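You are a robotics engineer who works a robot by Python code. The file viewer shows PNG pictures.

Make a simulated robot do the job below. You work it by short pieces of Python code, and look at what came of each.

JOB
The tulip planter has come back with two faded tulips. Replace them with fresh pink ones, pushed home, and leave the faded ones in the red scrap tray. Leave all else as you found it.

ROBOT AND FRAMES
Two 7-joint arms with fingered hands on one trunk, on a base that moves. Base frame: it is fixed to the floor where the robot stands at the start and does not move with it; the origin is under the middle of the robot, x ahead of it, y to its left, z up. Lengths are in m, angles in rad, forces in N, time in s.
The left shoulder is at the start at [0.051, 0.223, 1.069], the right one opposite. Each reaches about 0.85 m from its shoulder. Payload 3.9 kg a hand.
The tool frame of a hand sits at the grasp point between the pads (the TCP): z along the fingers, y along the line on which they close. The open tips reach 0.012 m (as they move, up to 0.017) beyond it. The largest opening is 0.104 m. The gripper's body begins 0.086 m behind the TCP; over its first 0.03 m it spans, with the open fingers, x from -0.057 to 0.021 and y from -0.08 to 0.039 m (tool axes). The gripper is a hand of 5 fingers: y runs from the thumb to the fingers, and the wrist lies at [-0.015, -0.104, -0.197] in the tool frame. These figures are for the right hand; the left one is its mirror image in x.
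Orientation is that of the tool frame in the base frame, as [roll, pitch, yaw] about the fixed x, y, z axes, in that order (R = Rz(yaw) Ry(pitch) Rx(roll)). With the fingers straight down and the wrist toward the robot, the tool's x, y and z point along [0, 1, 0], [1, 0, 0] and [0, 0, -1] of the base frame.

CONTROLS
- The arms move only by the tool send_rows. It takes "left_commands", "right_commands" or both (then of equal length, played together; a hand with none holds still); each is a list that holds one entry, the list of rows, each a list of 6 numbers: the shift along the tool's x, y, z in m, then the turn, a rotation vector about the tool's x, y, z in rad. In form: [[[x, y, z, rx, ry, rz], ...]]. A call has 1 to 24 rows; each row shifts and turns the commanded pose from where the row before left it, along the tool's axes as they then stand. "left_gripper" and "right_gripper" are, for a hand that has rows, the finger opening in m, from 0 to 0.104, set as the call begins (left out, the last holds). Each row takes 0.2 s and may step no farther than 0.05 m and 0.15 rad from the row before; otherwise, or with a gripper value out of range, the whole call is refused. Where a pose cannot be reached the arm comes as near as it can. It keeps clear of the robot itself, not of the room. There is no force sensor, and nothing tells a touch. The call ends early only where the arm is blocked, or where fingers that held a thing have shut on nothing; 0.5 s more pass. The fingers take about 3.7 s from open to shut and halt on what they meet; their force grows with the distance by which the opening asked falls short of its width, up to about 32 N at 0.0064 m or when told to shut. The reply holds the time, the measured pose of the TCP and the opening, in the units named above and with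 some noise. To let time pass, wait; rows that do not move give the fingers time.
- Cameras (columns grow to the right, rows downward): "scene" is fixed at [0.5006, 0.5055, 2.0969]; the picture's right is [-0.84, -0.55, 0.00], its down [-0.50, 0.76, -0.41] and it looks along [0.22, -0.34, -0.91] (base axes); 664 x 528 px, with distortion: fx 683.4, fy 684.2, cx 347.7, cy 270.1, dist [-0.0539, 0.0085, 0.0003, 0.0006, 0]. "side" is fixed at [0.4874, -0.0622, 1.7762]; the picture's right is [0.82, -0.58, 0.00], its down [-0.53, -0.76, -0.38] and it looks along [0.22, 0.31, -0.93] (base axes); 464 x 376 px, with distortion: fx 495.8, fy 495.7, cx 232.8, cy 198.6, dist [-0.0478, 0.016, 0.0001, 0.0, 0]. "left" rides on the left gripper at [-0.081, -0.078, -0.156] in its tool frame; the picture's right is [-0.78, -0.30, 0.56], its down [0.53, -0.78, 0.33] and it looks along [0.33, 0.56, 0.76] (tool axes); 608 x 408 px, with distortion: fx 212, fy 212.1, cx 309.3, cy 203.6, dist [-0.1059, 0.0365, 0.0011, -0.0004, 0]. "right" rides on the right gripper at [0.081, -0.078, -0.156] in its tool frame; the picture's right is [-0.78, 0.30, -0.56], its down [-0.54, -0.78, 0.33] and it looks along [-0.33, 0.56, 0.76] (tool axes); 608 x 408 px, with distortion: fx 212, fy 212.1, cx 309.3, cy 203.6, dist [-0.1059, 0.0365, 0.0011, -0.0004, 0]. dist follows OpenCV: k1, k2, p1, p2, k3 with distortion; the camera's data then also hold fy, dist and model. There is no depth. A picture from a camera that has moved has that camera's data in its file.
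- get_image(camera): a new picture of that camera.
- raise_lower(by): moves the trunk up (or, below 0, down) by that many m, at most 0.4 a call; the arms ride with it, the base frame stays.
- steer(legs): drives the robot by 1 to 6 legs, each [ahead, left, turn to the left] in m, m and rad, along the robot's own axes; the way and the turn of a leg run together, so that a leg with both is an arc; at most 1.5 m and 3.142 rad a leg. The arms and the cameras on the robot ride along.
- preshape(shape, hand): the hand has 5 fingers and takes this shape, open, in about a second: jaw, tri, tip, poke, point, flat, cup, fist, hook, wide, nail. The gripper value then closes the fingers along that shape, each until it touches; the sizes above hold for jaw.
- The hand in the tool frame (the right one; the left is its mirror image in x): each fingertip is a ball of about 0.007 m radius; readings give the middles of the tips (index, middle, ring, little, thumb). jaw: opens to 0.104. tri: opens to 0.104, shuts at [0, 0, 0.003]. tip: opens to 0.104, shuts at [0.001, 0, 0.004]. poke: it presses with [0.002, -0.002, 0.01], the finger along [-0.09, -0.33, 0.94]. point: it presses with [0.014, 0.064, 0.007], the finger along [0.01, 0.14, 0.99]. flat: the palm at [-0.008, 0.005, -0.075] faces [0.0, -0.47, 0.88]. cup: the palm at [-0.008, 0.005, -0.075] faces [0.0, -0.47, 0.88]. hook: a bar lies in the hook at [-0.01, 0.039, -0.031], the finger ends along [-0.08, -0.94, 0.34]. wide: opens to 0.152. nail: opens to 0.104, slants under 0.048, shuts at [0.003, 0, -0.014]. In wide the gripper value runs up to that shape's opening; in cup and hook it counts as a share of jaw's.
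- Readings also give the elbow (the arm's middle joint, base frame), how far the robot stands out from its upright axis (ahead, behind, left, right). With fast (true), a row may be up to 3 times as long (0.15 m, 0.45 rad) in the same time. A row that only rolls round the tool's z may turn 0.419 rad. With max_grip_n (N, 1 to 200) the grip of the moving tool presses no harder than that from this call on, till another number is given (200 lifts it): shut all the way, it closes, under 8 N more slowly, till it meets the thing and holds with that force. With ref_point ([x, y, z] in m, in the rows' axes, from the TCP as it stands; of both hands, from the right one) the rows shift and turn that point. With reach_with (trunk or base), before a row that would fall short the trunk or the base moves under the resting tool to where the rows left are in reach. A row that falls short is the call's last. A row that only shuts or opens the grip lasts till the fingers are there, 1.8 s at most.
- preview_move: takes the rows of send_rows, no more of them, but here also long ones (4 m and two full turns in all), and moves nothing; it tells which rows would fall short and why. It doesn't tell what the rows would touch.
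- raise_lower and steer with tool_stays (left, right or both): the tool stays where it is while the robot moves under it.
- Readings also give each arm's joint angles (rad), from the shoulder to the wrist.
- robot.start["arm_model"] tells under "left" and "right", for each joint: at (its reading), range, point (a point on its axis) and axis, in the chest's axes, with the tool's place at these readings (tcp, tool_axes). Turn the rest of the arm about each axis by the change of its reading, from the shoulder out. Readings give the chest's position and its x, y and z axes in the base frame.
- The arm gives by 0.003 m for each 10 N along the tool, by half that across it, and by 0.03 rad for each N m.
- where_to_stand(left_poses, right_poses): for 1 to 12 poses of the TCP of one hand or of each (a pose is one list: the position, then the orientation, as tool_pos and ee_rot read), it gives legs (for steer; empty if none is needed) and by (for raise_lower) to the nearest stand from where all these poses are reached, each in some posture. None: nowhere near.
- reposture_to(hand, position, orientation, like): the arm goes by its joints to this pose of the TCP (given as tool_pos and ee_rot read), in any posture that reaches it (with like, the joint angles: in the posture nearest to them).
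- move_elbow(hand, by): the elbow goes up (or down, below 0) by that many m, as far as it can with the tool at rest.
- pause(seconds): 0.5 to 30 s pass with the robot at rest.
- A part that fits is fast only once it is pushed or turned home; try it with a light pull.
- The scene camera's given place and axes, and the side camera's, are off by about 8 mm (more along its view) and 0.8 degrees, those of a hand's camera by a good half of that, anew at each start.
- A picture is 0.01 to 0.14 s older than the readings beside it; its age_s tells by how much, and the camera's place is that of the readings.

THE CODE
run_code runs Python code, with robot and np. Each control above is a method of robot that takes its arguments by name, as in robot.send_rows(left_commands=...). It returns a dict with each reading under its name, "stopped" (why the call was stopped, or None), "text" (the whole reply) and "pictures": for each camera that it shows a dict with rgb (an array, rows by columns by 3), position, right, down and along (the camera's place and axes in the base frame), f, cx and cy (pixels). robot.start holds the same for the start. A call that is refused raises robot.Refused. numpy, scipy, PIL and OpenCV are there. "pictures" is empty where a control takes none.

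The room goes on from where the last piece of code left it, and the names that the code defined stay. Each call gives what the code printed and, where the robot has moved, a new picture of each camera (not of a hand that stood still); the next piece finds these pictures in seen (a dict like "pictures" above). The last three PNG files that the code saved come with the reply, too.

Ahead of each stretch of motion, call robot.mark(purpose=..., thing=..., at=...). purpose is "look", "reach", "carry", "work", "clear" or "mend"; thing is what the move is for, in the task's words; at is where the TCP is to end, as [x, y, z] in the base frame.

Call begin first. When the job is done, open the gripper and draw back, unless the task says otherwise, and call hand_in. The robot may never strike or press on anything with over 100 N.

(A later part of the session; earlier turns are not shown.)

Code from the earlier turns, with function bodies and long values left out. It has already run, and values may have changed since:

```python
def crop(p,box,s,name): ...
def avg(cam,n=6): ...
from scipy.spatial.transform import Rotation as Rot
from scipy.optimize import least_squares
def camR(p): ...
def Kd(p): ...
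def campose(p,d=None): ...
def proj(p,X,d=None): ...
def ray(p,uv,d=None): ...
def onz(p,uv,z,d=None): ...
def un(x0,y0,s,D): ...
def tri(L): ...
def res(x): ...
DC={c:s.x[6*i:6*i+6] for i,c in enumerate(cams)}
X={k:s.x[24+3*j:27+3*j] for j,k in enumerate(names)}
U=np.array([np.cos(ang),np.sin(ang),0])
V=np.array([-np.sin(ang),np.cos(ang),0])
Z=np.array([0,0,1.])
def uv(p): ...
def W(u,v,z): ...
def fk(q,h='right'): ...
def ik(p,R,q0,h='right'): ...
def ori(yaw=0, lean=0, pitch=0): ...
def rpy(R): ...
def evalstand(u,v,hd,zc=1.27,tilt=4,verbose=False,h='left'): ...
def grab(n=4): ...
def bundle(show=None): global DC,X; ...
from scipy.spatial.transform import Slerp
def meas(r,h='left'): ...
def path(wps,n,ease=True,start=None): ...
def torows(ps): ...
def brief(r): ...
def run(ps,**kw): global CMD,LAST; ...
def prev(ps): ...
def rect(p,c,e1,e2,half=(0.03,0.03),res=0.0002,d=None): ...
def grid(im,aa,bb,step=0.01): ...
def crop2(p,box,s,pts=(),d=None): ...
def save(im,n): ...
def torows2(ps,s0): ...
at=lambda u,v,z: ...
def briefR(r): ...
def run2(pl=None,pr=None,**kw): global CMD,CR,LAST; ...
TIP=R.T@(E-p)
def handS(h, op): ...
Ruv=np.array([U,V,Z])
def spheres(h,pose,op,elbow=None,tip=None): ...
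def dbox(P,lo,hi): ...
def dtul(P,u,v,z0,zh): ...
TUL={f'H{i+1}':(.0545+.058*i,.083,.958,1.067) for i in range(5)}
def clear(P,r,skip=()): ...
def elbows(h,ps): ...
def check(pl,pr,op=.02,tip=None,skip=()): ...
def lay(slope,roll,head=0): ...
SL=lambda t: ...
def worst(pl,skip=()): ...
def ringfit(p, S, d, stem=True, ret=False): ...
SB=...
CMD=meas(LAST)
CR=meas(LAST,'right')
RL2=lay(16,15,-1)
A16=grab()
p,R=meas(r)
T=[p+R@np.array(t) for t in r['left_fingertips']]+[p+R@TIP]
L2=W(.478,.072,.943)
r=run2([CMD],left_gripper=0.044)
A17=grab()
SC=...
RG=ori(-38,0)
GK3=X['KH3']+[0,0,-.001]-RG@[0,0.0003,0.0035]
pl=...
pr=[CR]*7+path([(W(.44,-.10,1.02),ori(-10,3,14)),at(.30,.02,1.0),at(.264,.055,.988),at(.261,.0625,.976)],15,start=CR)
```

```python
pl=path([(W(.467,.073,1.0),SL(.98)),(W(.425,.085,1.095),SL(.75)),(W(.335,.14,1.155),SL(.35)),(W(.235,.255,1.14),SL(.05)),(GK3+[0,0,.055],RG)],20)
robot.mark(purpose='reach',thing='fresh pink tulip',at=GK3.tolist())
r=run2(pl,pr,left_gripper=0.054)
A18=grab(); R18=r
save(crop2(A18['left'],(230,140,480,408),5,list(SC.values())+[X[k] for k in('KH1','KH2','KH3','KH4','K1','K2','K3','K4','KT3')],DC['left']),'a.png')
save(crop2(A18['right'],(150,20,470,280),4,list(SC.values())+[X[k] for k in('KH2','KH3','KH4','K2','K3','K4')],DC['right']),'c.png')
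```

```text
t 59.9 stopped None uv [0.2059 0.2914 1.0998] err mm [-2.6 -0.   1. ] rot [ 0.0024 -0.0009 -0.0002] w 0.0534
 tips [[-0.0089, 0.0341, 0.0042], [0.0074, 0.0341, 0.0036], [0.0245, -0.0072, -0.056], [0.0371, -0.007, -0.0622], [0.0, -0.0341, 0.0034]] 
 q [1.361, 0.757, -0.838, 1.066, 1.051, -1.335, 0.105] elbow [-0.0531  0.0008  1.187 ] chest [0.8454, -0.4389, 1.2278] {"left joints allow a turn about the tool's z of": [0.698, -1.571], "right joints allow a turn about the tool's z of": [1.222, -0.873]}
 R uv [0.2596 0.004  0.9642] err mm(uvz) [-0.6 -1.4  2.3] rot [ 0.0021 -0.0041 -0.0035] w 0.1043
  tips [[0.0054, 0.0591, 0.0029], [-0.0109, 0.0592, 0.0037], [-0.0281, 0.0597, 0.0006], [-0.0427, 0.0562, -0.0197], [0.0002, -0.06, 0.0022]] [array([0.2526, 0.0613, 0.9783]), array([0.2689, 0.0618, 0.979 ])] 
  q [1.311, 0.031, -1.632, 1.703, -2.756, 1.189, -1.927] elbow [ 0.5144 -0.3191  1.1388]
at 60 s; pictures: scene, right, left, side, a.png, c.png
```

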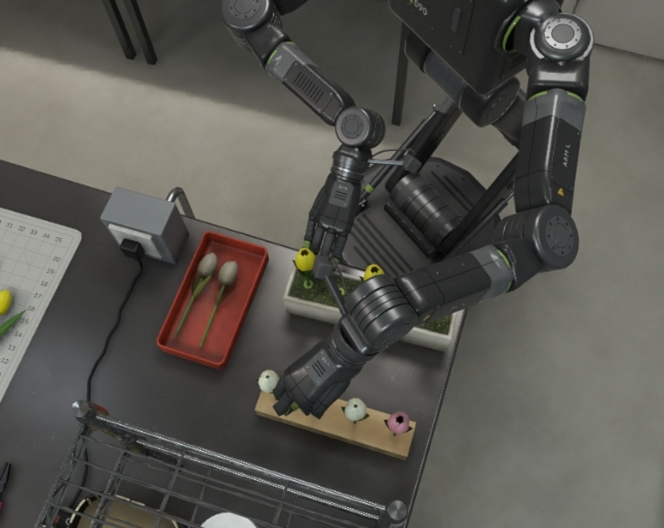

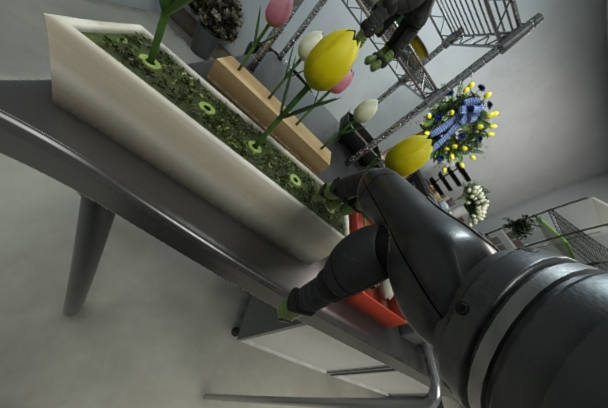

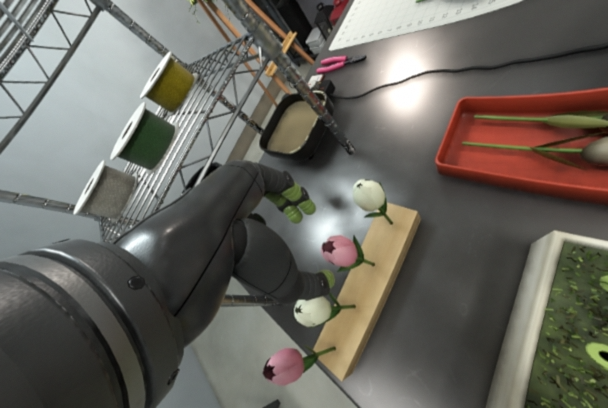

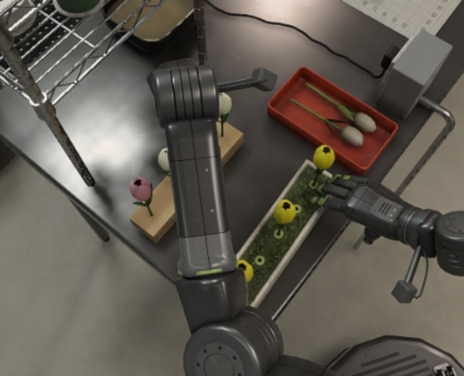

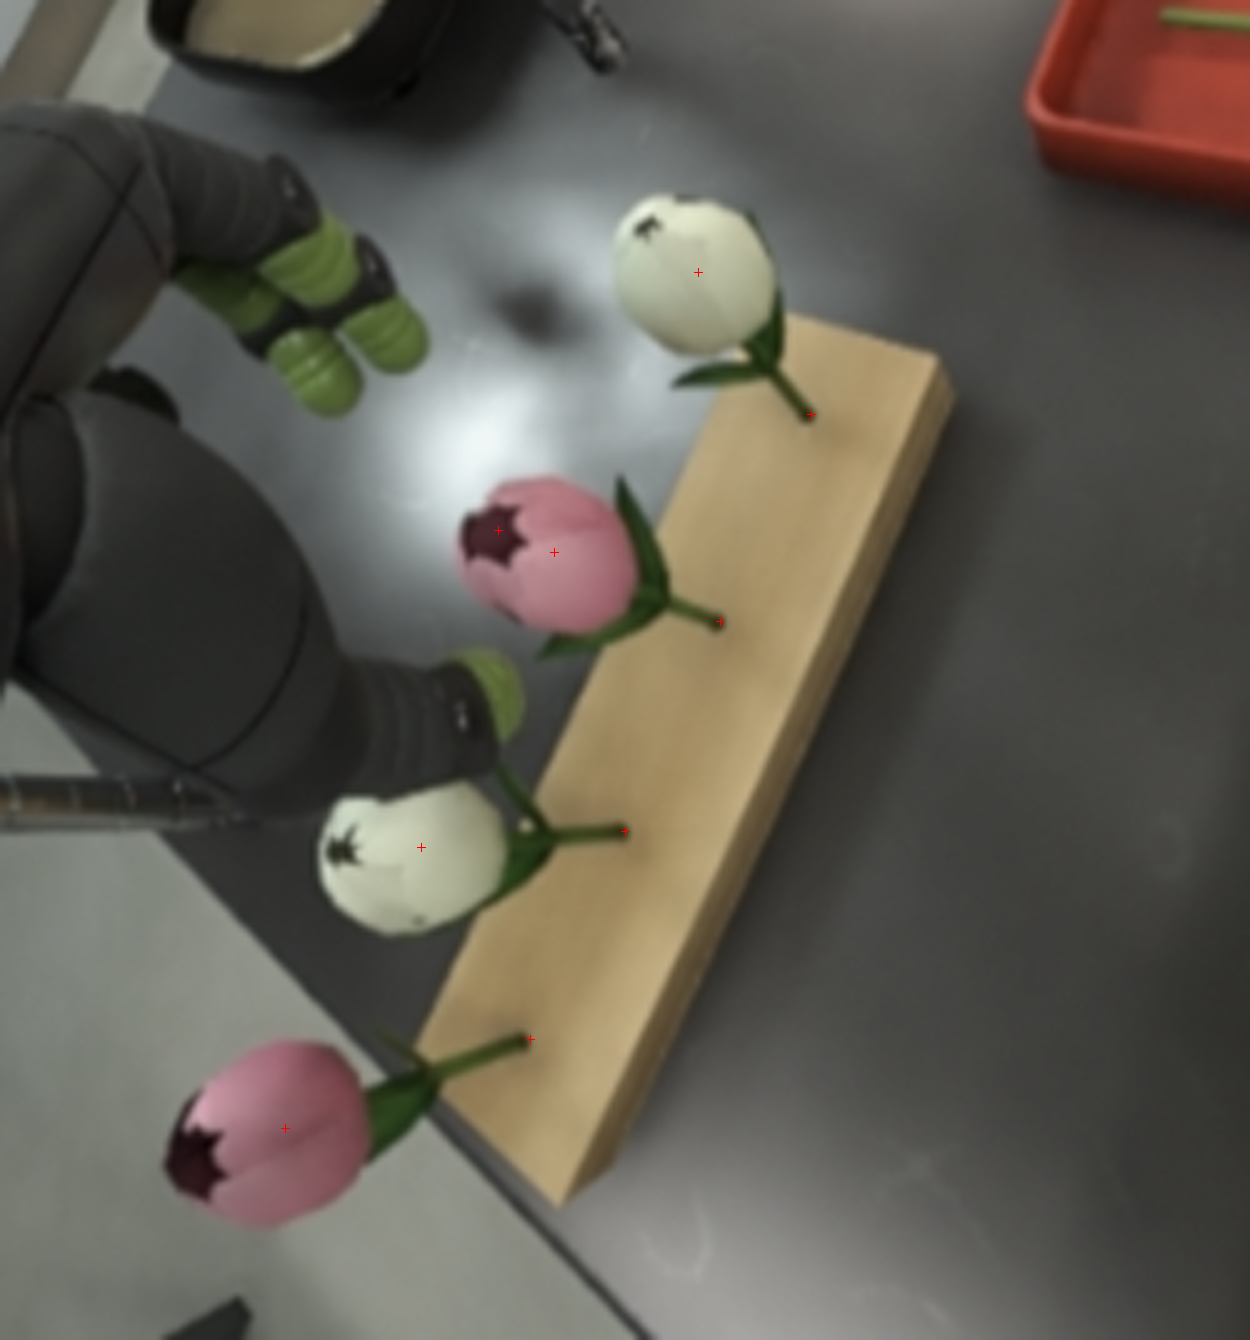

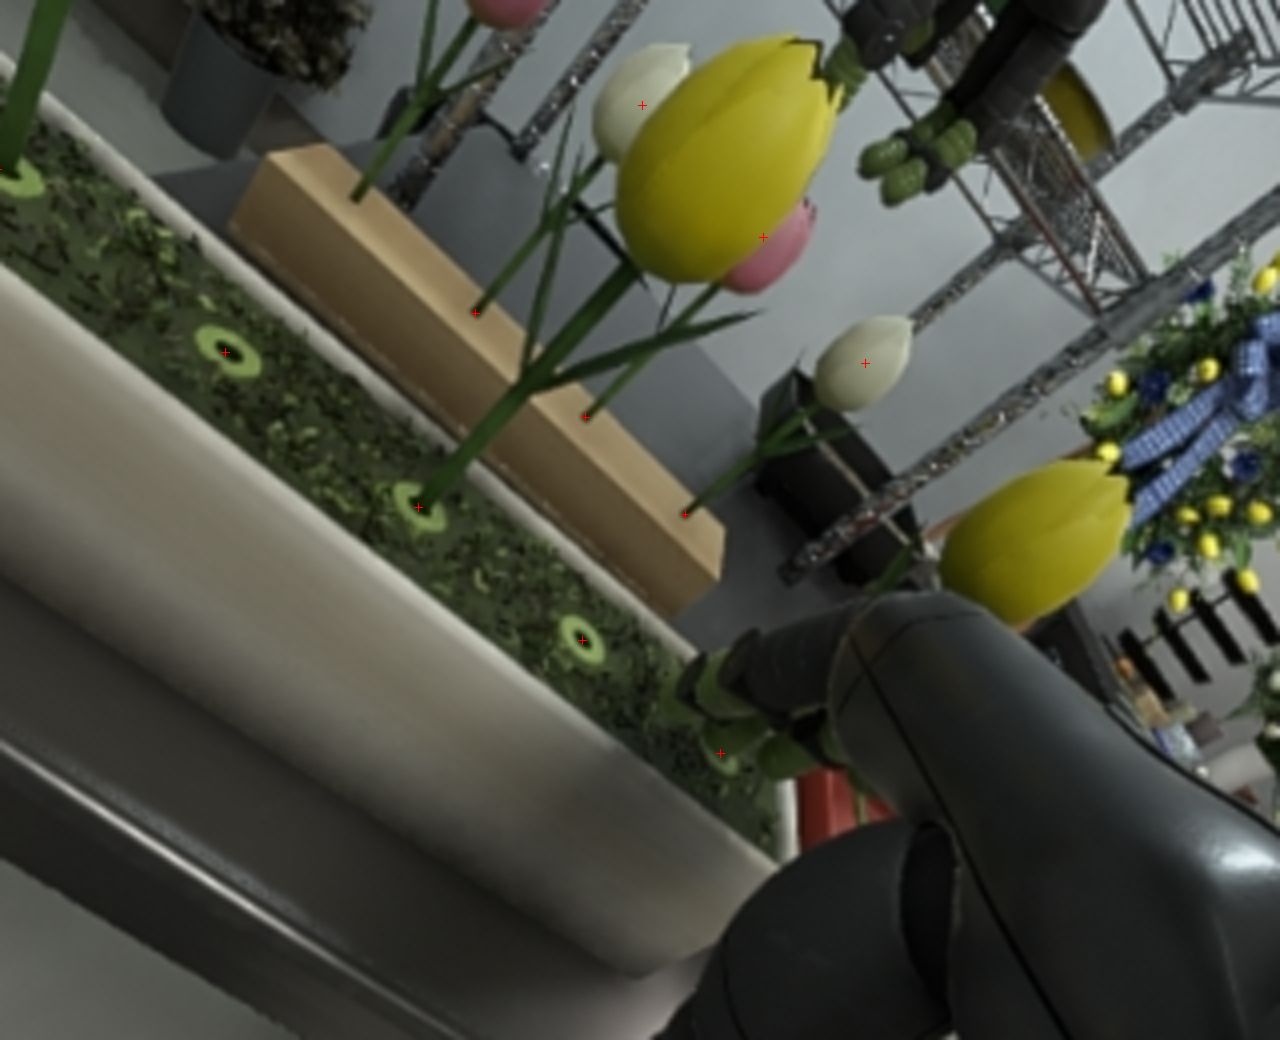

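```python
def rebase(k=0.75):
    global CMD
    CMD=(CMD[0]+k*(meas(LAST)[0]-CMD[0]),CMD[1])
rebase(); CR=(meas(LAST,'right')[0],CR[1])
GK3=GK3-0.0004*U
robot.mark(purpose='reach',thing='fresh pink tulip',at=GK3.tolist())
r=run2(path([(GK3+[0,0,.035],RG),(GK3,RG)],6),path([at(.261,.0625,.9628)],6,start=CR))
A19=grab(); R19=r
p,R=meas(r); T=[p+R@np.array(t) for t in r['left_fingertips']]
print('head in tool',R.T@(X['KH3']-p))
save(crop2(A19['left'],(230,140,480,408),4,T+[X[k] for k in('KH2','KH3','KH4','K1','K2','K3','K4','KT3')],DC['left']),'a.png')
```

```text
t 61.7 stopped None uv [0.2087 0.2907 1.0432] err mm [ 0.7  0.3 -0.6] rot [-0.0002 -0.0021 -0.0022] w 0.0534
 tips [[-0.0089, 0.0341, 0.0042], [0.0074, 0.0341, 0.0036], [0.0245, -0.0072, -0.056], [0.0371, -0.007, -0.0622], [0.0, -0.0341, 0.0034]] 
 q [1.26, 0.778, -0.871, 1.094, 1.056, -1.222, 0.129] elbow [-0.0635 -0.0048  1.16  ] chest [0.8449, -0.4383, 1.2264] {"left joints allow a turn about the tool's z of": [0.698, -1.571], "right joints allow a turn about the tool's z of": [1.222, -0.873]}
 R uv [0.2594 0.006  0.9499] err mm(uvz) [-0.8  0.5  1.2] rot [ 0.0129 -0.0018 -0.0026] w 0.1014
  tips [[0.0054, 0.0591, 0.0029], [-0.0112, 0.0605, 0.0041], [-0.0281, 0.0597, 0.0006], [-0.0427, 0.0562, -0.0197], [0.0002, -0.06, 0.0022]] [array([0.2523, 0.0631, 0.9646]), array([0.2689, 0.0649, 0.9654])] 
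  q [1.286, 0.03, -1.653, 1.682, -2.798, 1.164, -1.911] elbow [ 0.5155 -0.3204  1.1298]
head in tool [0.0002 0.     0.0019]
at 62 s; pictures: scene, right, left, side, a.png
```

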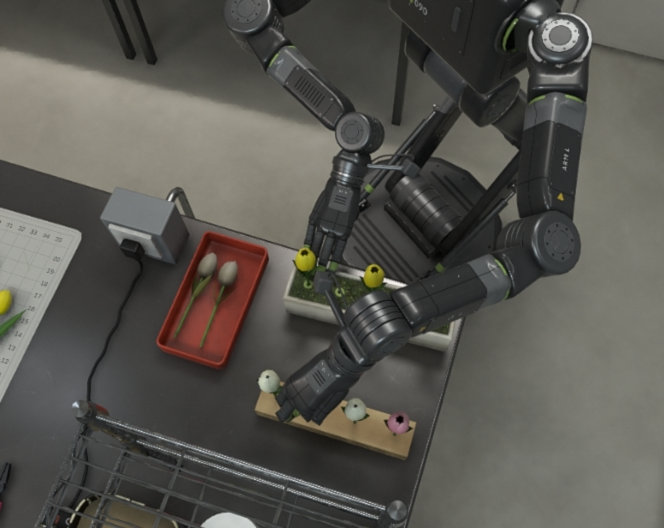

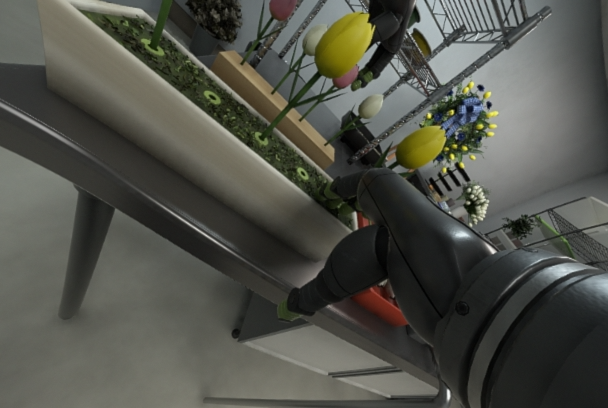

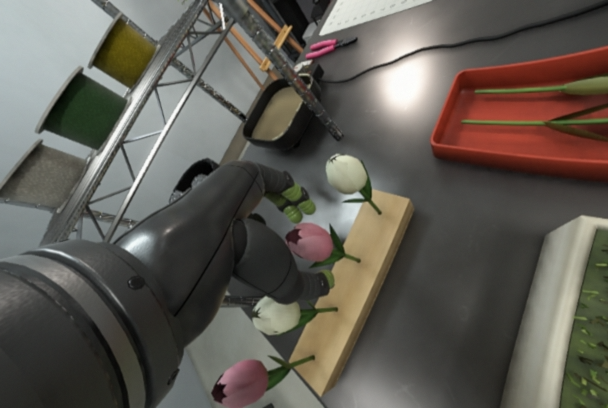

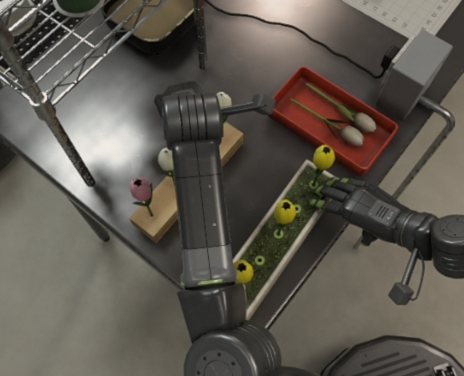

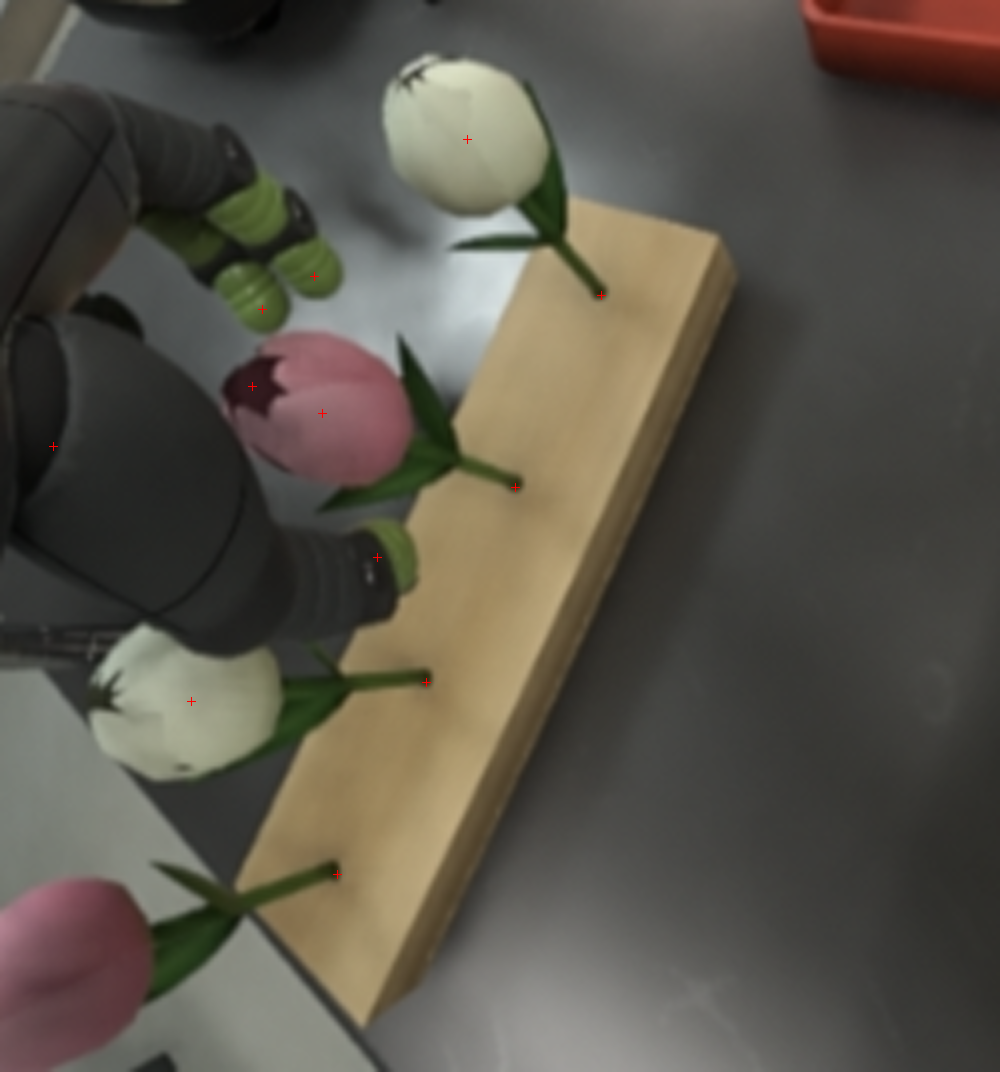

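```python
r=run2([CMD],left_gripper=0.0,max_grip_n=18)
A20=grab(); R20=r
assert 0.02<r['left_grip_width']<0.03
robot.mark(purpose='carry',thing='fresh pink tulip',at=(SC['S4']+[0,0,.16]).tolist())
r=run2([(GK3+z*(Z+0.015*V),RG) for z in(.003,.008,.015,.022)])
A21=grab(); R21=r
save(np.hstack([crop2(A['left'],(260,140,430,408),4,[X[k] for k in('KH2','KH4','K1','K2','K3','K4')],DC['left']) for A in(A20,A21)]),'a.png')
```

```text
t 63.6 stopped None uv [0.2087 0.2908 1.043 ] err mm [ 0.6  0.4 -0.8] rot [-0.0002 -0.0021 -0.0022] w 0.0243
 tips [[-0.0089, 0.0184, 0.0043], [0.0092, 0.0178, 0.0041], [0.0257, -0.007, -0.0606], [0.0361, -0.0074, -0.0672], [0.0006, -0.022, 0.0028]] 
 q [1.26, 0.778, -0.871, 1.096, 1.056, -1.223, 0.131] elbow [-0.0631 -0.0037  1.1626] chest [0.8451, -0.4386, 1.2266] {"left joints allow a turn about the tool's z of": [0.698, -1.571]}
 R uv [0.2596 0.0073 0.9501] err mm(uvz) [-0.6  1.8  1.4] rot [ 0.0142  0.0007 -0.0004] w 0.1011
  tips [[0.0062, 0.054, 0.0036], [-0.0093, 0.0584, 0.0037], [-0.0281, 0.0597, 0.0006], [-0.0427, 0.0562, -0.0197], [0.0002, -0.06, 0.0022]] [array([0.2519, 0.0597, 0.9626]), array([0.2672, 0.0641, 0.9652])] 
  q [1.288, 0.031, -1.651, 1.686, -2.798, 1.162, -1.911] elbow [ 0.5153 -0.3231  1.1289]
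t 64.8 stopped None uv [0.2079 0.2916 1.0659] err mm [-0.2  0.6  0.1] rot [-0.0002 -0.0021 -0.0022] w 0.0241
 tips [[-0.0089, 0.0184, 0.0043], [0.0092, 0.0178, 0.0041], [0.0252, -0.0053, -0.0649], [0.0369, -0.0052, -0.0712], [0.0006, -0.022, 0.0028]] 
 q [1.3, 0.775, -0.862, 1.091, 1.058, -1.264, 0.124] elbow [-0.0593 -0.0002  1.1705] chest [0.8452, -0.4387, 1.2267] {"left joints allow a turn about the tool's z of": [0.698, -1.571]}
 R uv [0.2597 0.0074 0.9506] err mm(uvz) [-0.5  1.9  1.9] rot [0.0152 0.001  0.0006] w 0.1012
  tips [[0.006, 0.0526, 0.004], [-0.0093, 0.0584, 0.0037], [-0.0281, 0.0597, 0.0006], [-0.0427, 0.0562, -0.0197], [0.0002, -0.06, 0.0022]] [array([0.2522, 0.0586, 0.9624]), array([0.2672, 0.0641, 0.9658])] 
  q [1.288, 0.031, -1.651, 1.686, -2.798, 1.162, -1.911] elbow [ 0.5119 -0.3195  1.1312]
at 65 s; pictures: scene, left, side, a.png
```

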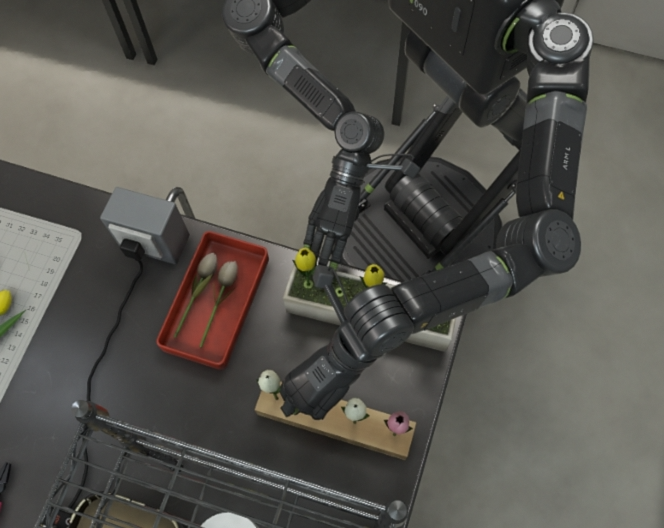

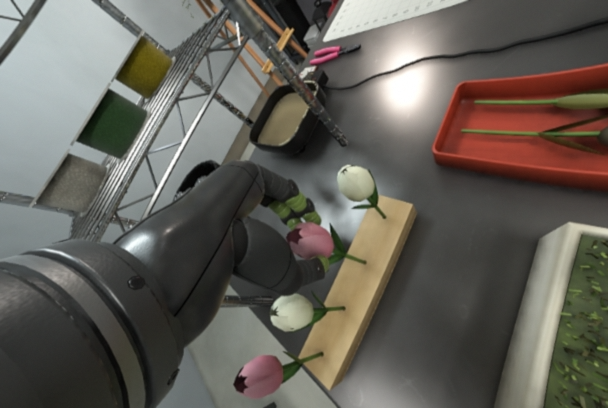

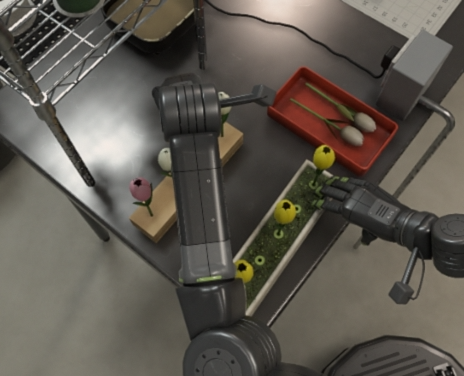

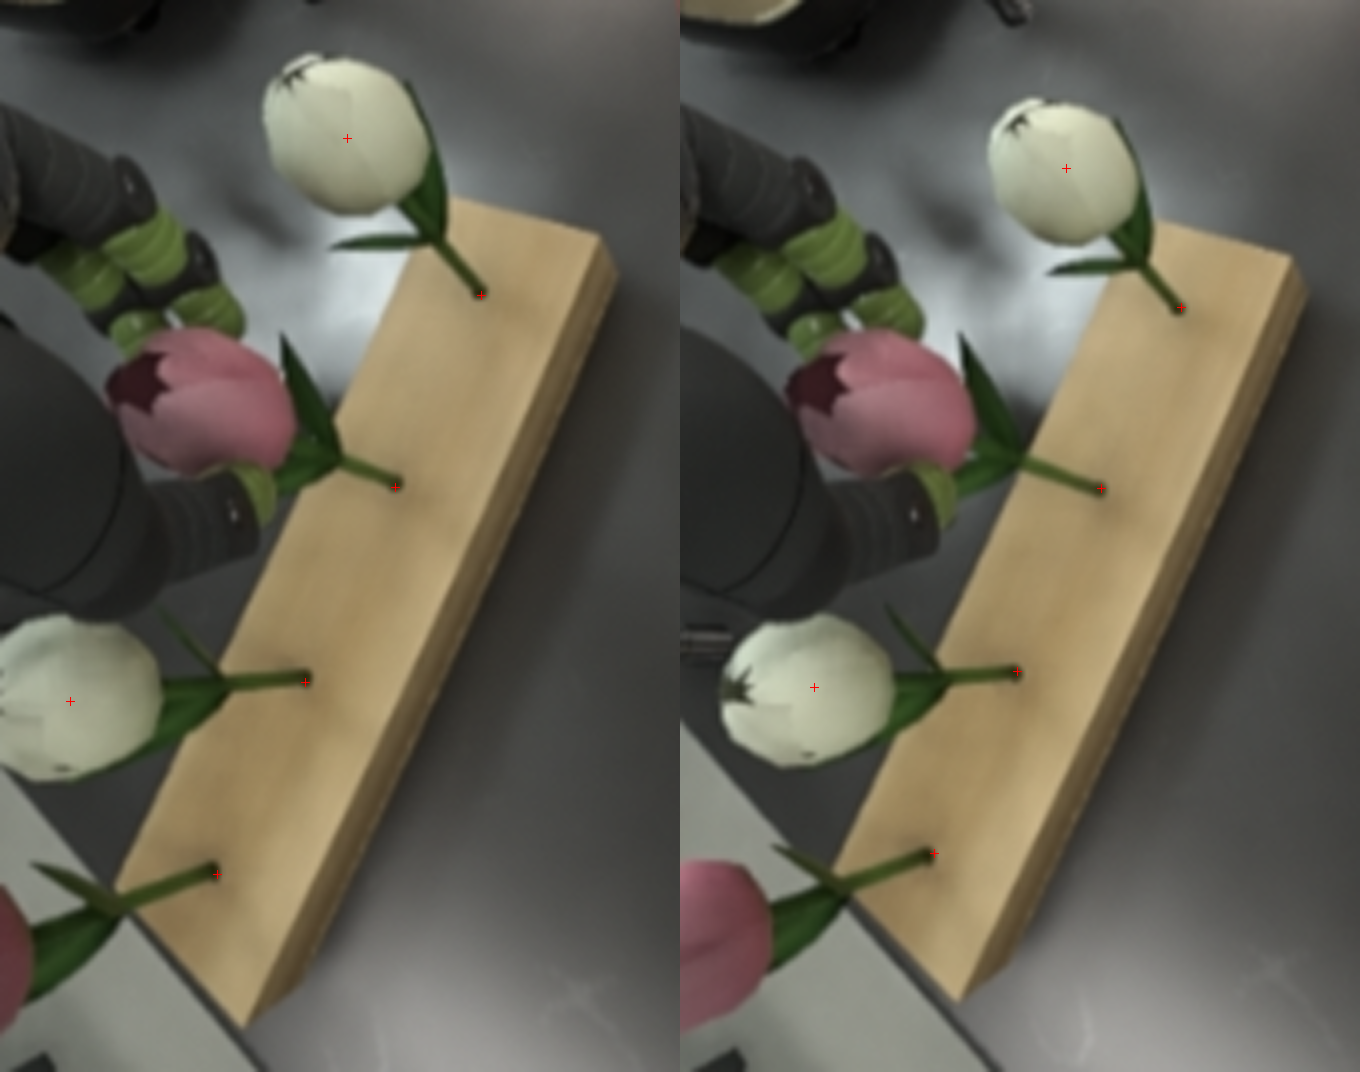

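```python
TIPK=RG.T@(np.array([*(X['K3']-X['KH3'])[:2]*1.27,-0.148])); print(TIPK)
a=RG@TIPK; a/=np.linalg.norm(a); RI=Rot.from_rotvec(np.cross(a,-Z)).as_matrix()@RG
hov=SC['S4']+[0,0,.018]-RI@TIPK
pl=path([(GK3+.055*(Z+0.015*V),RG),(W(.21,.275,1.125),RG),(W(.222,.19,1.14),RI),(W(.227,.11,1.137),RI),(hov,RI)],14)
check(pl,None,tip=TIPK,skip=('H4','H2','K3')); prev(pl)
robot.mark(purpose='carry',thing='fresh pink tulip',at=hov.tolist())
r=run2(pl)
A22=grab(8); R22=r
def look(A,S,pts=()):
    ims=[]
    for cam,h,s in(('right',40,8),('left',20,16),('scene',20,16)):
        c=proj(A[cam],S+[0,0,.01],DC[cam]).round().astype(int); box=(c[0]-h,c[1]-h,c[0]+h,c[1]+h); print(cam,box,s)
        im=crop2(A[cam],box,s,pts,DC[cam]); ims.append(np.clip(im*1.5,0,255).astype(np.uint8))
    save(ims[0],'a.png'); save(np.hstack(ims[1:]),'b.png')
look(A22,SC['S4'])
save(crop2(A22['right'],(230,0,530,220),4),'c.png')
```

```text
[-0.0007 -0.0035  0.148 ]
0 L [(-4, 'block', 35), (25, 'K4', 2), (34, 'K2', 12)] R [(-9, 'planter', 0), (4, 'H5', 10)] LR 204 [39, 23]
1 L [(11, 'block', 35), (35, 'K4', 0), (40, 'K2', 26)] R [(-9, 'planter', 0), (4, 'H5', 10)] LR 207 [39, 23]
2 L [(33, 'block', 35), (48, 'K2', 30), (48, 'K4', 0)] R [(-9, 'planter', 0), (4, 'H5', 10)] LR 214 [39, 23]
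3 L [(48, 'block', 35), (50, 'K4', 30), (53, 'K2', 31)] R [(-9, 'planter', 0), (4, 'H5', 10)] LR 199 [35, 0]
4 L [(54, 'block', 35), (55, 'K4', 31), (63, 'K2', 31)] R [(-9, 'planter', 0), (4, 'H5', 10)] LR 181 [35, 0]
5 L [(64, 'block', 35), (66, 'K4', 31), (79, 'K2', 31)] R [(-9, 'planter', 0), (4, 'H5', 10)] LR 159 [35, 0]
6 L [(79, 'block', 35), (82, 'K4', 31), (84, 'planter', 35)] R [(-9, 'planter', 0), (4, 'H5', 10)] LR 135 [35, 0]
7 L [(63, 'planter', 35), (83, 'H3', 12), (93, 'H5', 26)] R [(-9, 'planter', 0), (4, 'H5', 10)] LR 113 [35, 2]
8 L [(43, 'planter', 35), (66, 'H3', 12), (75, 'H5', 26)] R [(-9, 'planter', 0), (4, 'H5', 10)] LR 90 [35, 2]
9 L [(27, 'planter', 35), (53, 'H3', 12), (58, 'H5', 30)] R [(-9, 'planter', 0), (4, 'H5', 10)] LR 68 [35, 2]
10 L [(23, 'planter', 35), (44, 'H3', 12), (45, 'H5', 30)] R [(-9, 'planter', 0), (4, 'H5', 10)] LR 47 [35, 2]
11 L [(18, 'planter', 35), (39, 'H3', 30), (39, 'H5', 29)] R [(-9, 'planter', 0), (4, 'H5', 10)] LR 31 [35, 2]
12 L [(13, 'planter', 35), (35, 'H5', 0), (36, 'H3', 26)] R [(-9, 'planter', 0), (4, 'H5', 10)] LR 21 [35, 2]
13 L [(10, 'planter', 35), (31, 'H5', 0), (34, 'H3', 26)] R [(-9, 'planter', 0), (4, 'H5', 10)] LR 16 [35, 2]
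max step 0.025 0.006
every row is in reach
left fingertips at the last pose, as now bent (base frame): [[0.784, 0.139, 1.12], [0.767, 0.145, 1.12], [0.744, 0.128, 1.189], [0.732, 0.131, 1.195], [0.761, 0.105, 1.12]]
t 68.0 stopped None uv [0.2267 0.0812 1.1237] err mm [-1.3  0.5 -1.1] rot [-0.0011 -0.0006  0.0017] w 0.0241
 tips [[-0.0089, 0.0184, 0.0043], [0.0092, 0.0178, 0.0041], [0.0249, -0.0055, -0.0654], [0.0369, -0.0052, -0.0712], [0.0006, -0.022, 0.0028]] 
 q [1.262, 0.946, -0.84, 1.986, 1.058, -1.628, 0.78] elbow [-0.1157 -0.0091  1.1756] chest [0.845, -0.4398, 1.2264] {"left joints allow a turn about the tool's z of": [3.316, -2.618]}
 R uv [0.2598 0.0072 0.9513] err mm(uvz) [-0.4  1.7  2.6] rot [ 0.0152  0.001  -0.0014] w 0.1013
  tips [[0.0062, 0.052, 0.0038], [-0.0093, 0.0584, 0.0037], [-0.0281, 0.0597, 0.0006], [-0.0427, 0.0562, -0.0197], [0.0002, -0.06, 0.0022]] [array([0.2522, 0.0578, 0.9631]), array([0.2675, 0.064 , 0.9665])] 
  q [1.29, 0.031, -1.649, 1.684, -2.796, 1.162, -1.911] elbow [ 0.5163 -0.3225  1.129 ]
right (np.int64(266), np.int64(131), np.int64(346), np.int64(211)) 8
left (np.int64(349), np.int64(244), np.int64(389), np.int64(284)) 16
scene (np.int64(319), np.int64(269), np.int64(359), np.int64(309)) 16
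at 68 s; pictures: scene, left, side, a.png, b.png, c.png
```

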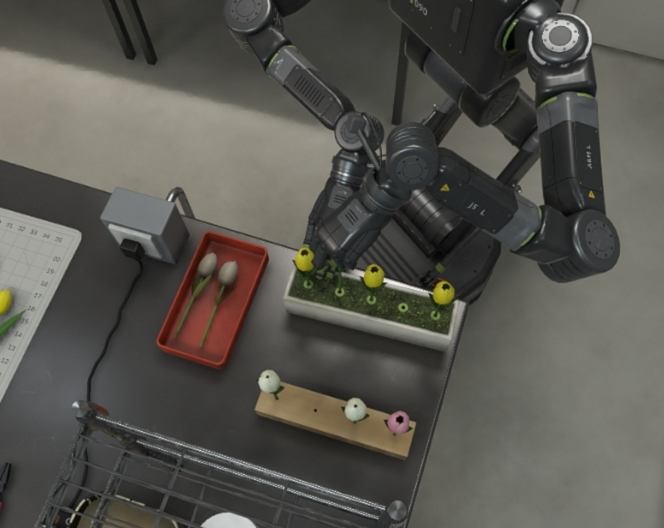

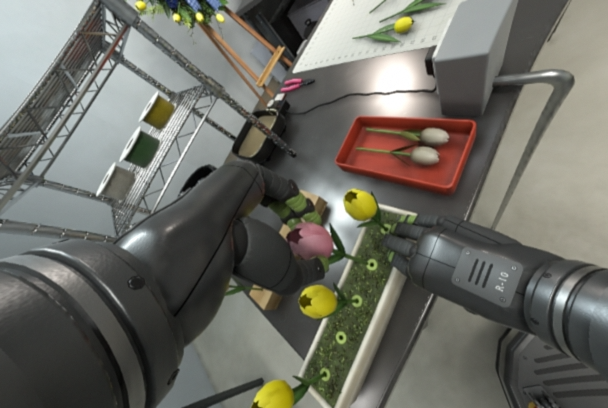

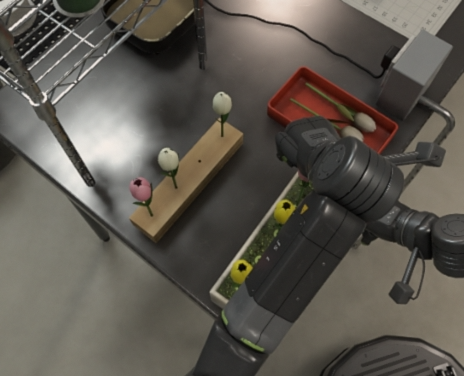

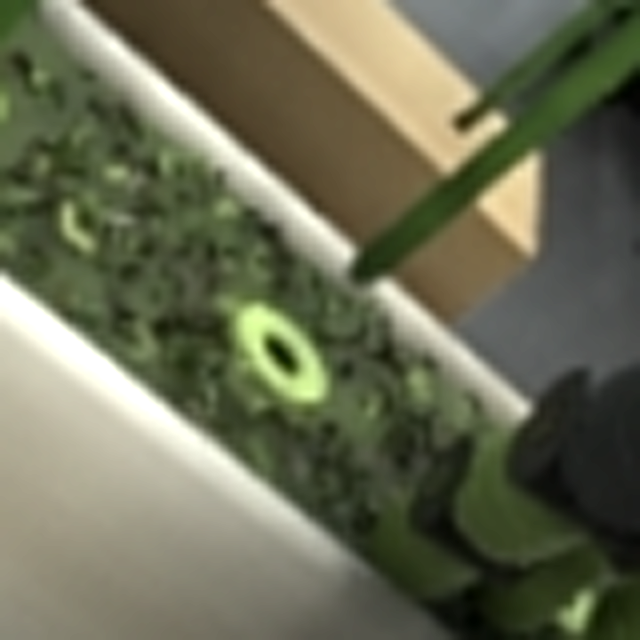

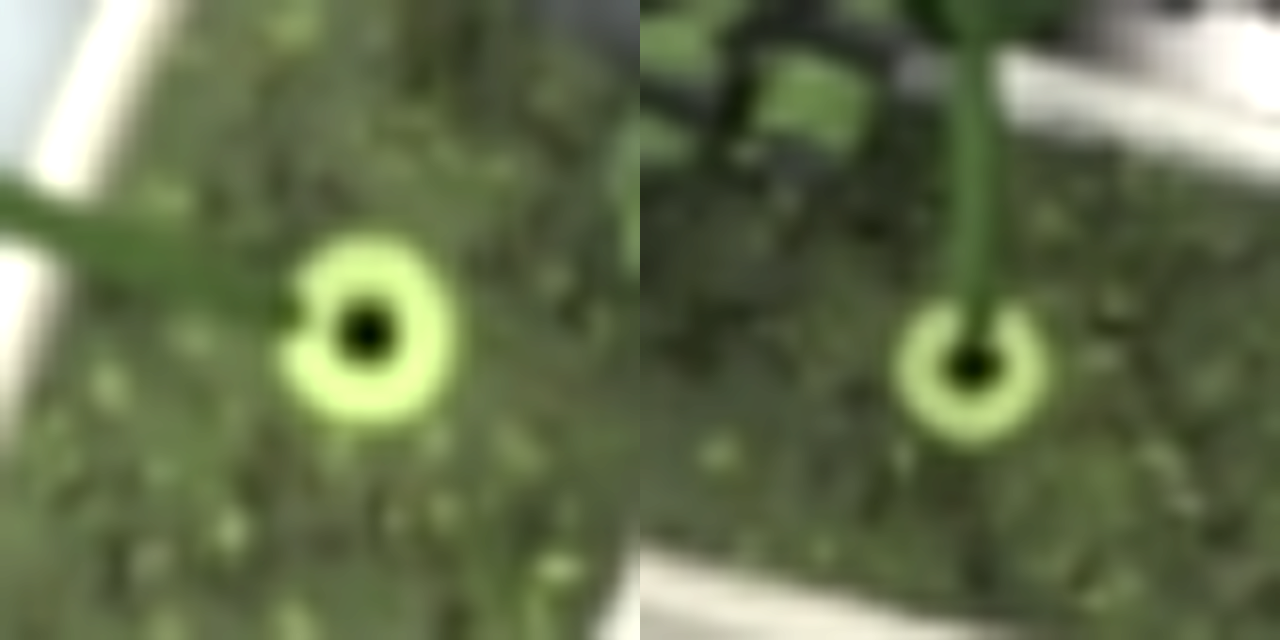

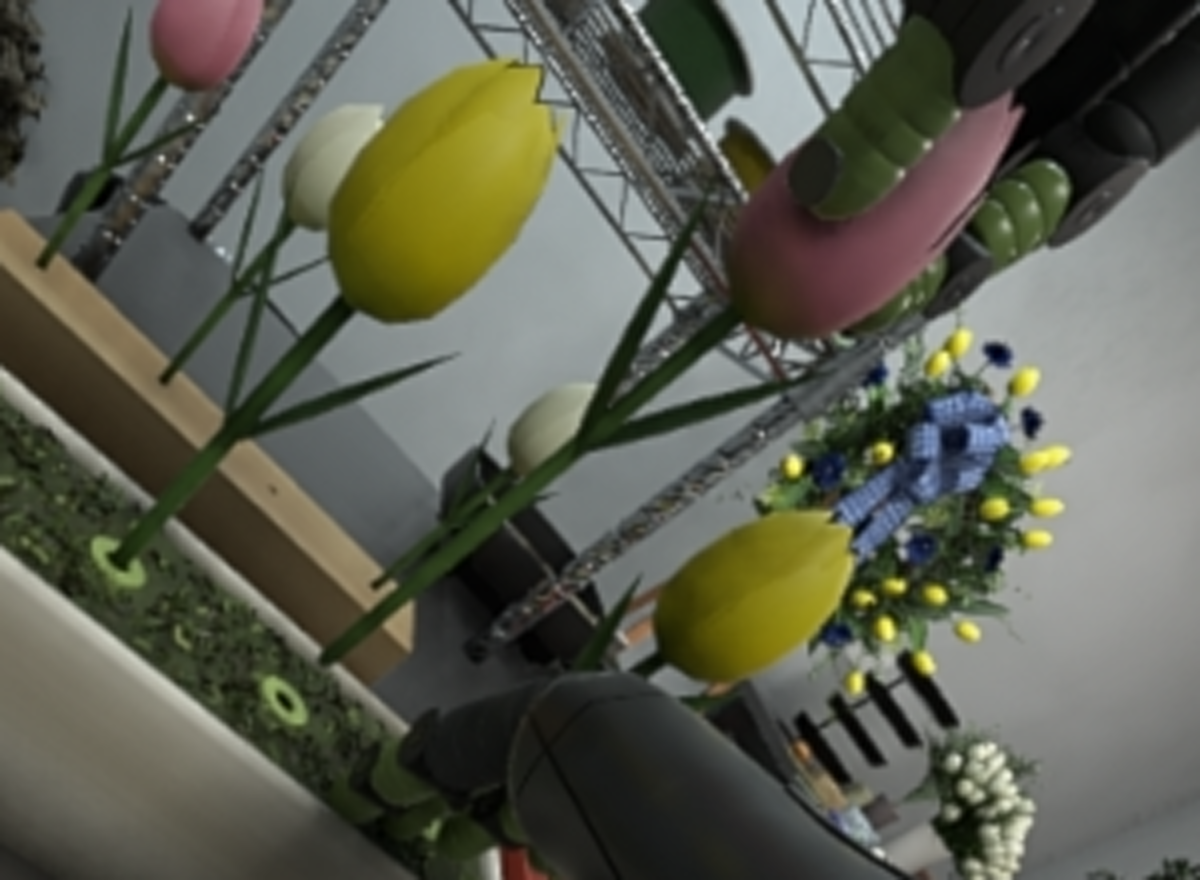

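```python
def rel(A,S,px,stem=True):
    off={c:ringfit(A[c],S,DC[c],stem=(stem and c!='right'))-proj(A[c],S,DC[c]) for c in('right','left','scene')}
    print('ring offsets',off); out={}
    for k,D in px.items():
        f=lambda x:np.concatenate([(proj(A[c],S+x,DC[c])+off[c]-D[c]) for c in D])
        s=least_squares(f,[0,0,.01]); out[k]=s.x; print(k,(1000*Ruv@s.x).round(2),s.fun.round(2))
    return out
def px(box,s,xy): return un(box[0],box[1],s,{0:xy})[0]
o=rel(A22,SC['S4'],dict(tip=dict(right=px((266,131),8,(364,267)),left=px((349,244),16,(293,316)),scene=px((319,269),16,(332,323))),
   fork=dict(right=px((230,0),4,(583,445)),left=px((260,140),4,(1021-680,461))),
   base=dict(right=px((230,0),4,(738,312)),left=px((260,140),4,(955-680,434)))))
p,R=meas(LAST); hc=p+R@[0.0002,-0.0008,0.002]; print('head',(1000*Ruv@(hc-SC['S4'])).round(2))
S=tri([ray(A22[c],ringfit(A22[c],SC['S4'],DC[c],stem=c!='right'),DC[c]) for c in('right','left','scene')]); print(uv(S))
```

```text
ring offsets {'right': array([ 0.4271, -1.3118]), 'left': array([-0.3463, -0.6203]), 'scene': array([ 0.1457, -0.1092])}
tip [-0.99  1.06 17.57] [-0.02  0.28 -0.43 -0.16  0.31 -0.25]
fork [ -0.87  -3.68 100.09] [ 0.24  0.43 -0.47  0.43]
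base [ -0.88  -3.54 138.2 ] [ 0.47  0.88 -0.91  0.86]
head [ -1.71   0.36 162.88]
[0.2277 0.0808 0.9601]
at 68 s; pictures: none, as the robot has not moved
```

```python
tgt=CMD[0]+0.001*U-0.001*V-0.0125*Z
robot.mark(purpose='carry',thing='fresh pink tulip',at=tgt.tolist())
r=run2(path([(tgt,RI)],4))
A23=grab(8); R23=r
look(A23,SC['S4'])
```

```text
t 69.1 stopped None uv [0.2291 0.0797 1.1119] err mm [ 0.2  0.3 -0.4] rot [-0.0033 -0.0008  0.0027] w 0.0229
 tips [[-0.0089, 0.0184, 0.0043], [0.0092, 0.0178, 0.0041], [0.0249, -0.0055, -0.0654], [0.0369, -0.0052, -0.0712], [0.0011, -0.0221, 0.0034]] 
 q [1.234, 0.948, -0.846, 1.997, 1.037, -1.607, 0.791] elbow [-0.119  -0.0151  1.1692] chest [0.8451, -0.4397, 1.2264] {"left joints allow a turn about the tool's z of": [3.316, -2.618]}
 R uv [0.2599 0.0073 0.9513] err mm(uvz) [-0.3  1.8  2.6] rot [ 0.0152  0.001  -0.0014] w 0.1013
  tips [[0.0062, 0.052, 0.0038], [-0.0093, 0.0584, 0.0037], [-0.0281, 0.0597, 0.0006], [-0.0427, 0.0562, -0.0197], [0.0002, -0.06, 0.0022]] [array([0.2523, 0.0579, 0.9631]), array([0.2675, 0.0641, 0.9665])] 
  q [1.29, 0.031, -1.649, 1.686, -2.796, 1.162, -1.911] elbow [ 0.5163 -0.3225  1.129 ]
right (np.int64(266), np.int64(131), np.int64(346), np.int64(211)) 8
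left (np.int64(345), np.int64(244), np.int64(385), np.int64(284)) 16
scene (np.int64(319), np.int64(269), np.int64(359), np.int64(309)) 16
at 69 s; pictures: scene, left, side, a.png, b.png
```

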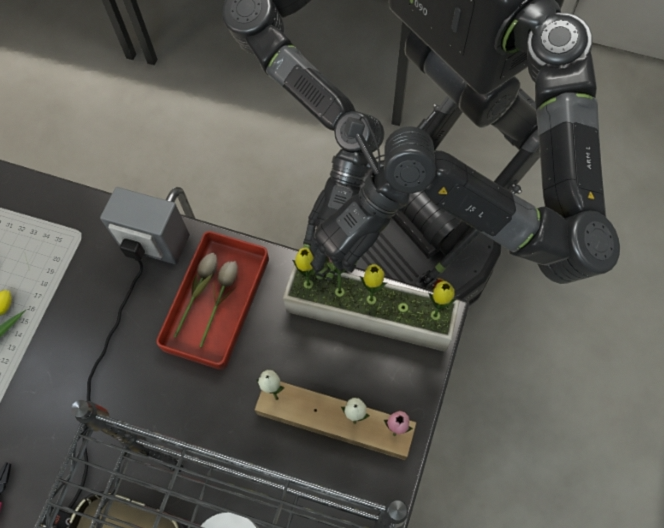

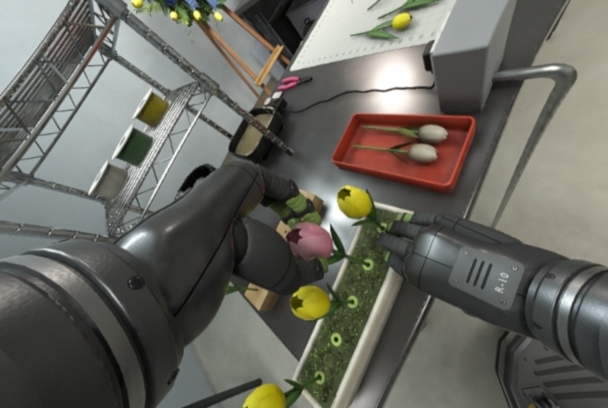

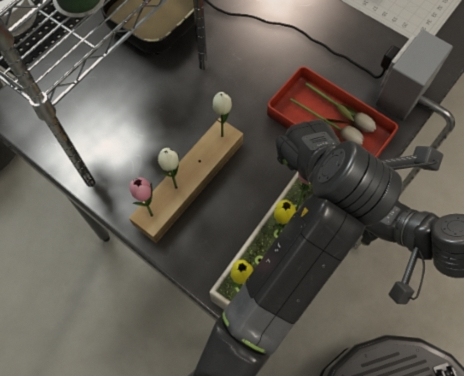

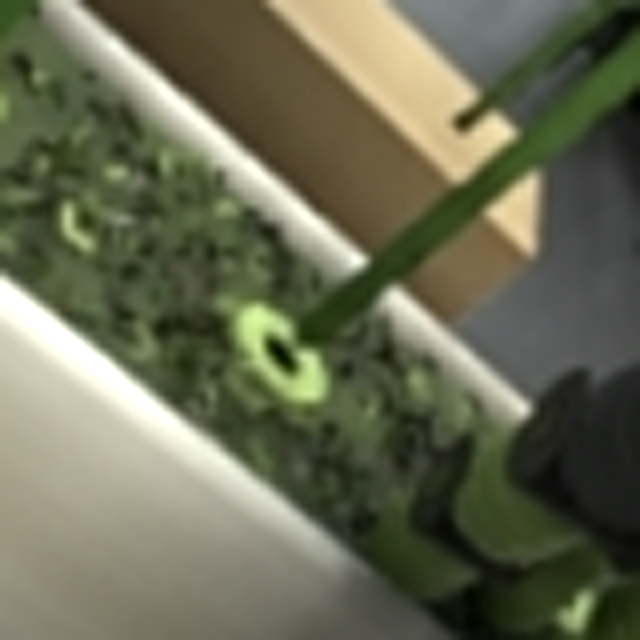

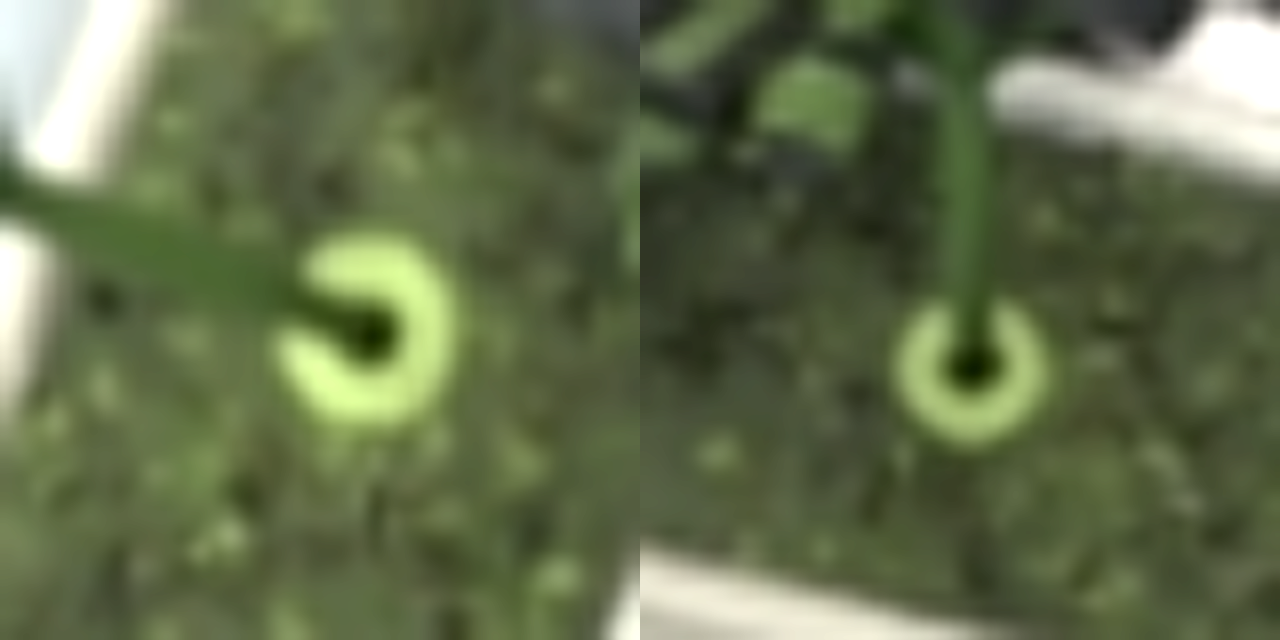

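```python
P0_=CMD[0].copy()
robot.mark(purpose='work',thing='fresh pink tulip',at=(P0_-0.046*Z).tolist())
r=run2([(P0_-z*Z,RI) for z in(.002,.0045,.007,.010,.013)])
A24=grab(4); R24=r
look(A24,SC['S4'])
save(crop2(A24['right'],(230,0,530,220),4),'c.png')
```

```text
t 70.6 stopped None uv [0.2289 0.0793 1.0991] err mm [ 0.1 -0.1 -0.2] rot [-0.0014 -0.0015  0.0017] w 0.0231
 tips [[-0.0083, 0.0186, 0.0042], [0.0092, 0.0178, 0.0041], [0.0249, -0.0055, -0.0654], [0.0369, -0.0052, -0.0712], [0.0011, -0.0221, 0.0034]] 
 q [1.203, 0.96, -0.853, 2.012, 1.018, -1.58, 0.798] elbow [-0.1197 -0.0175  1.1669] chest [0.845, -0.4397, 1.2264] {"left joints allow a turn about the tool's z of": [3.491, -2.618]}
 R uv [0.2598 0.0072 0.9513] err mm(uvz) [-0.4  1.7  2.6] rot [ 0.0152  0.001  -0.0014] w 0.1013
  tips [[0.0062, 0.052, 0.0038], [-0.0093, 0.0584, 0.0037], [-0.0281, 0.0597, 0.0006], [-0.0427, 0.0562, -0.0197], [0.0002, -0.06, 0.0022]] [array([0.2522, 0.0578, 0.9631]), array([0.2675, 0.064 , 0.9665])] 
  q [1.29, 0.031, -1.649, 1.686, -2.796, 1.162, -1.911] elbow [ 0.5163 -0.3225  1.129 ]
right (np.int64(266), np.int64(131), np.int64(346), np.int64(211)) 8
left (np.int64(342), np.int64(242), np.int64(382), np.int64(282)) 16
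scene (np.int64(319), np.int64(269), np.int64(359), np.int64(309)) 16
at 71 s; pictures: scene, left, side, a.png, b.png, c.png
```

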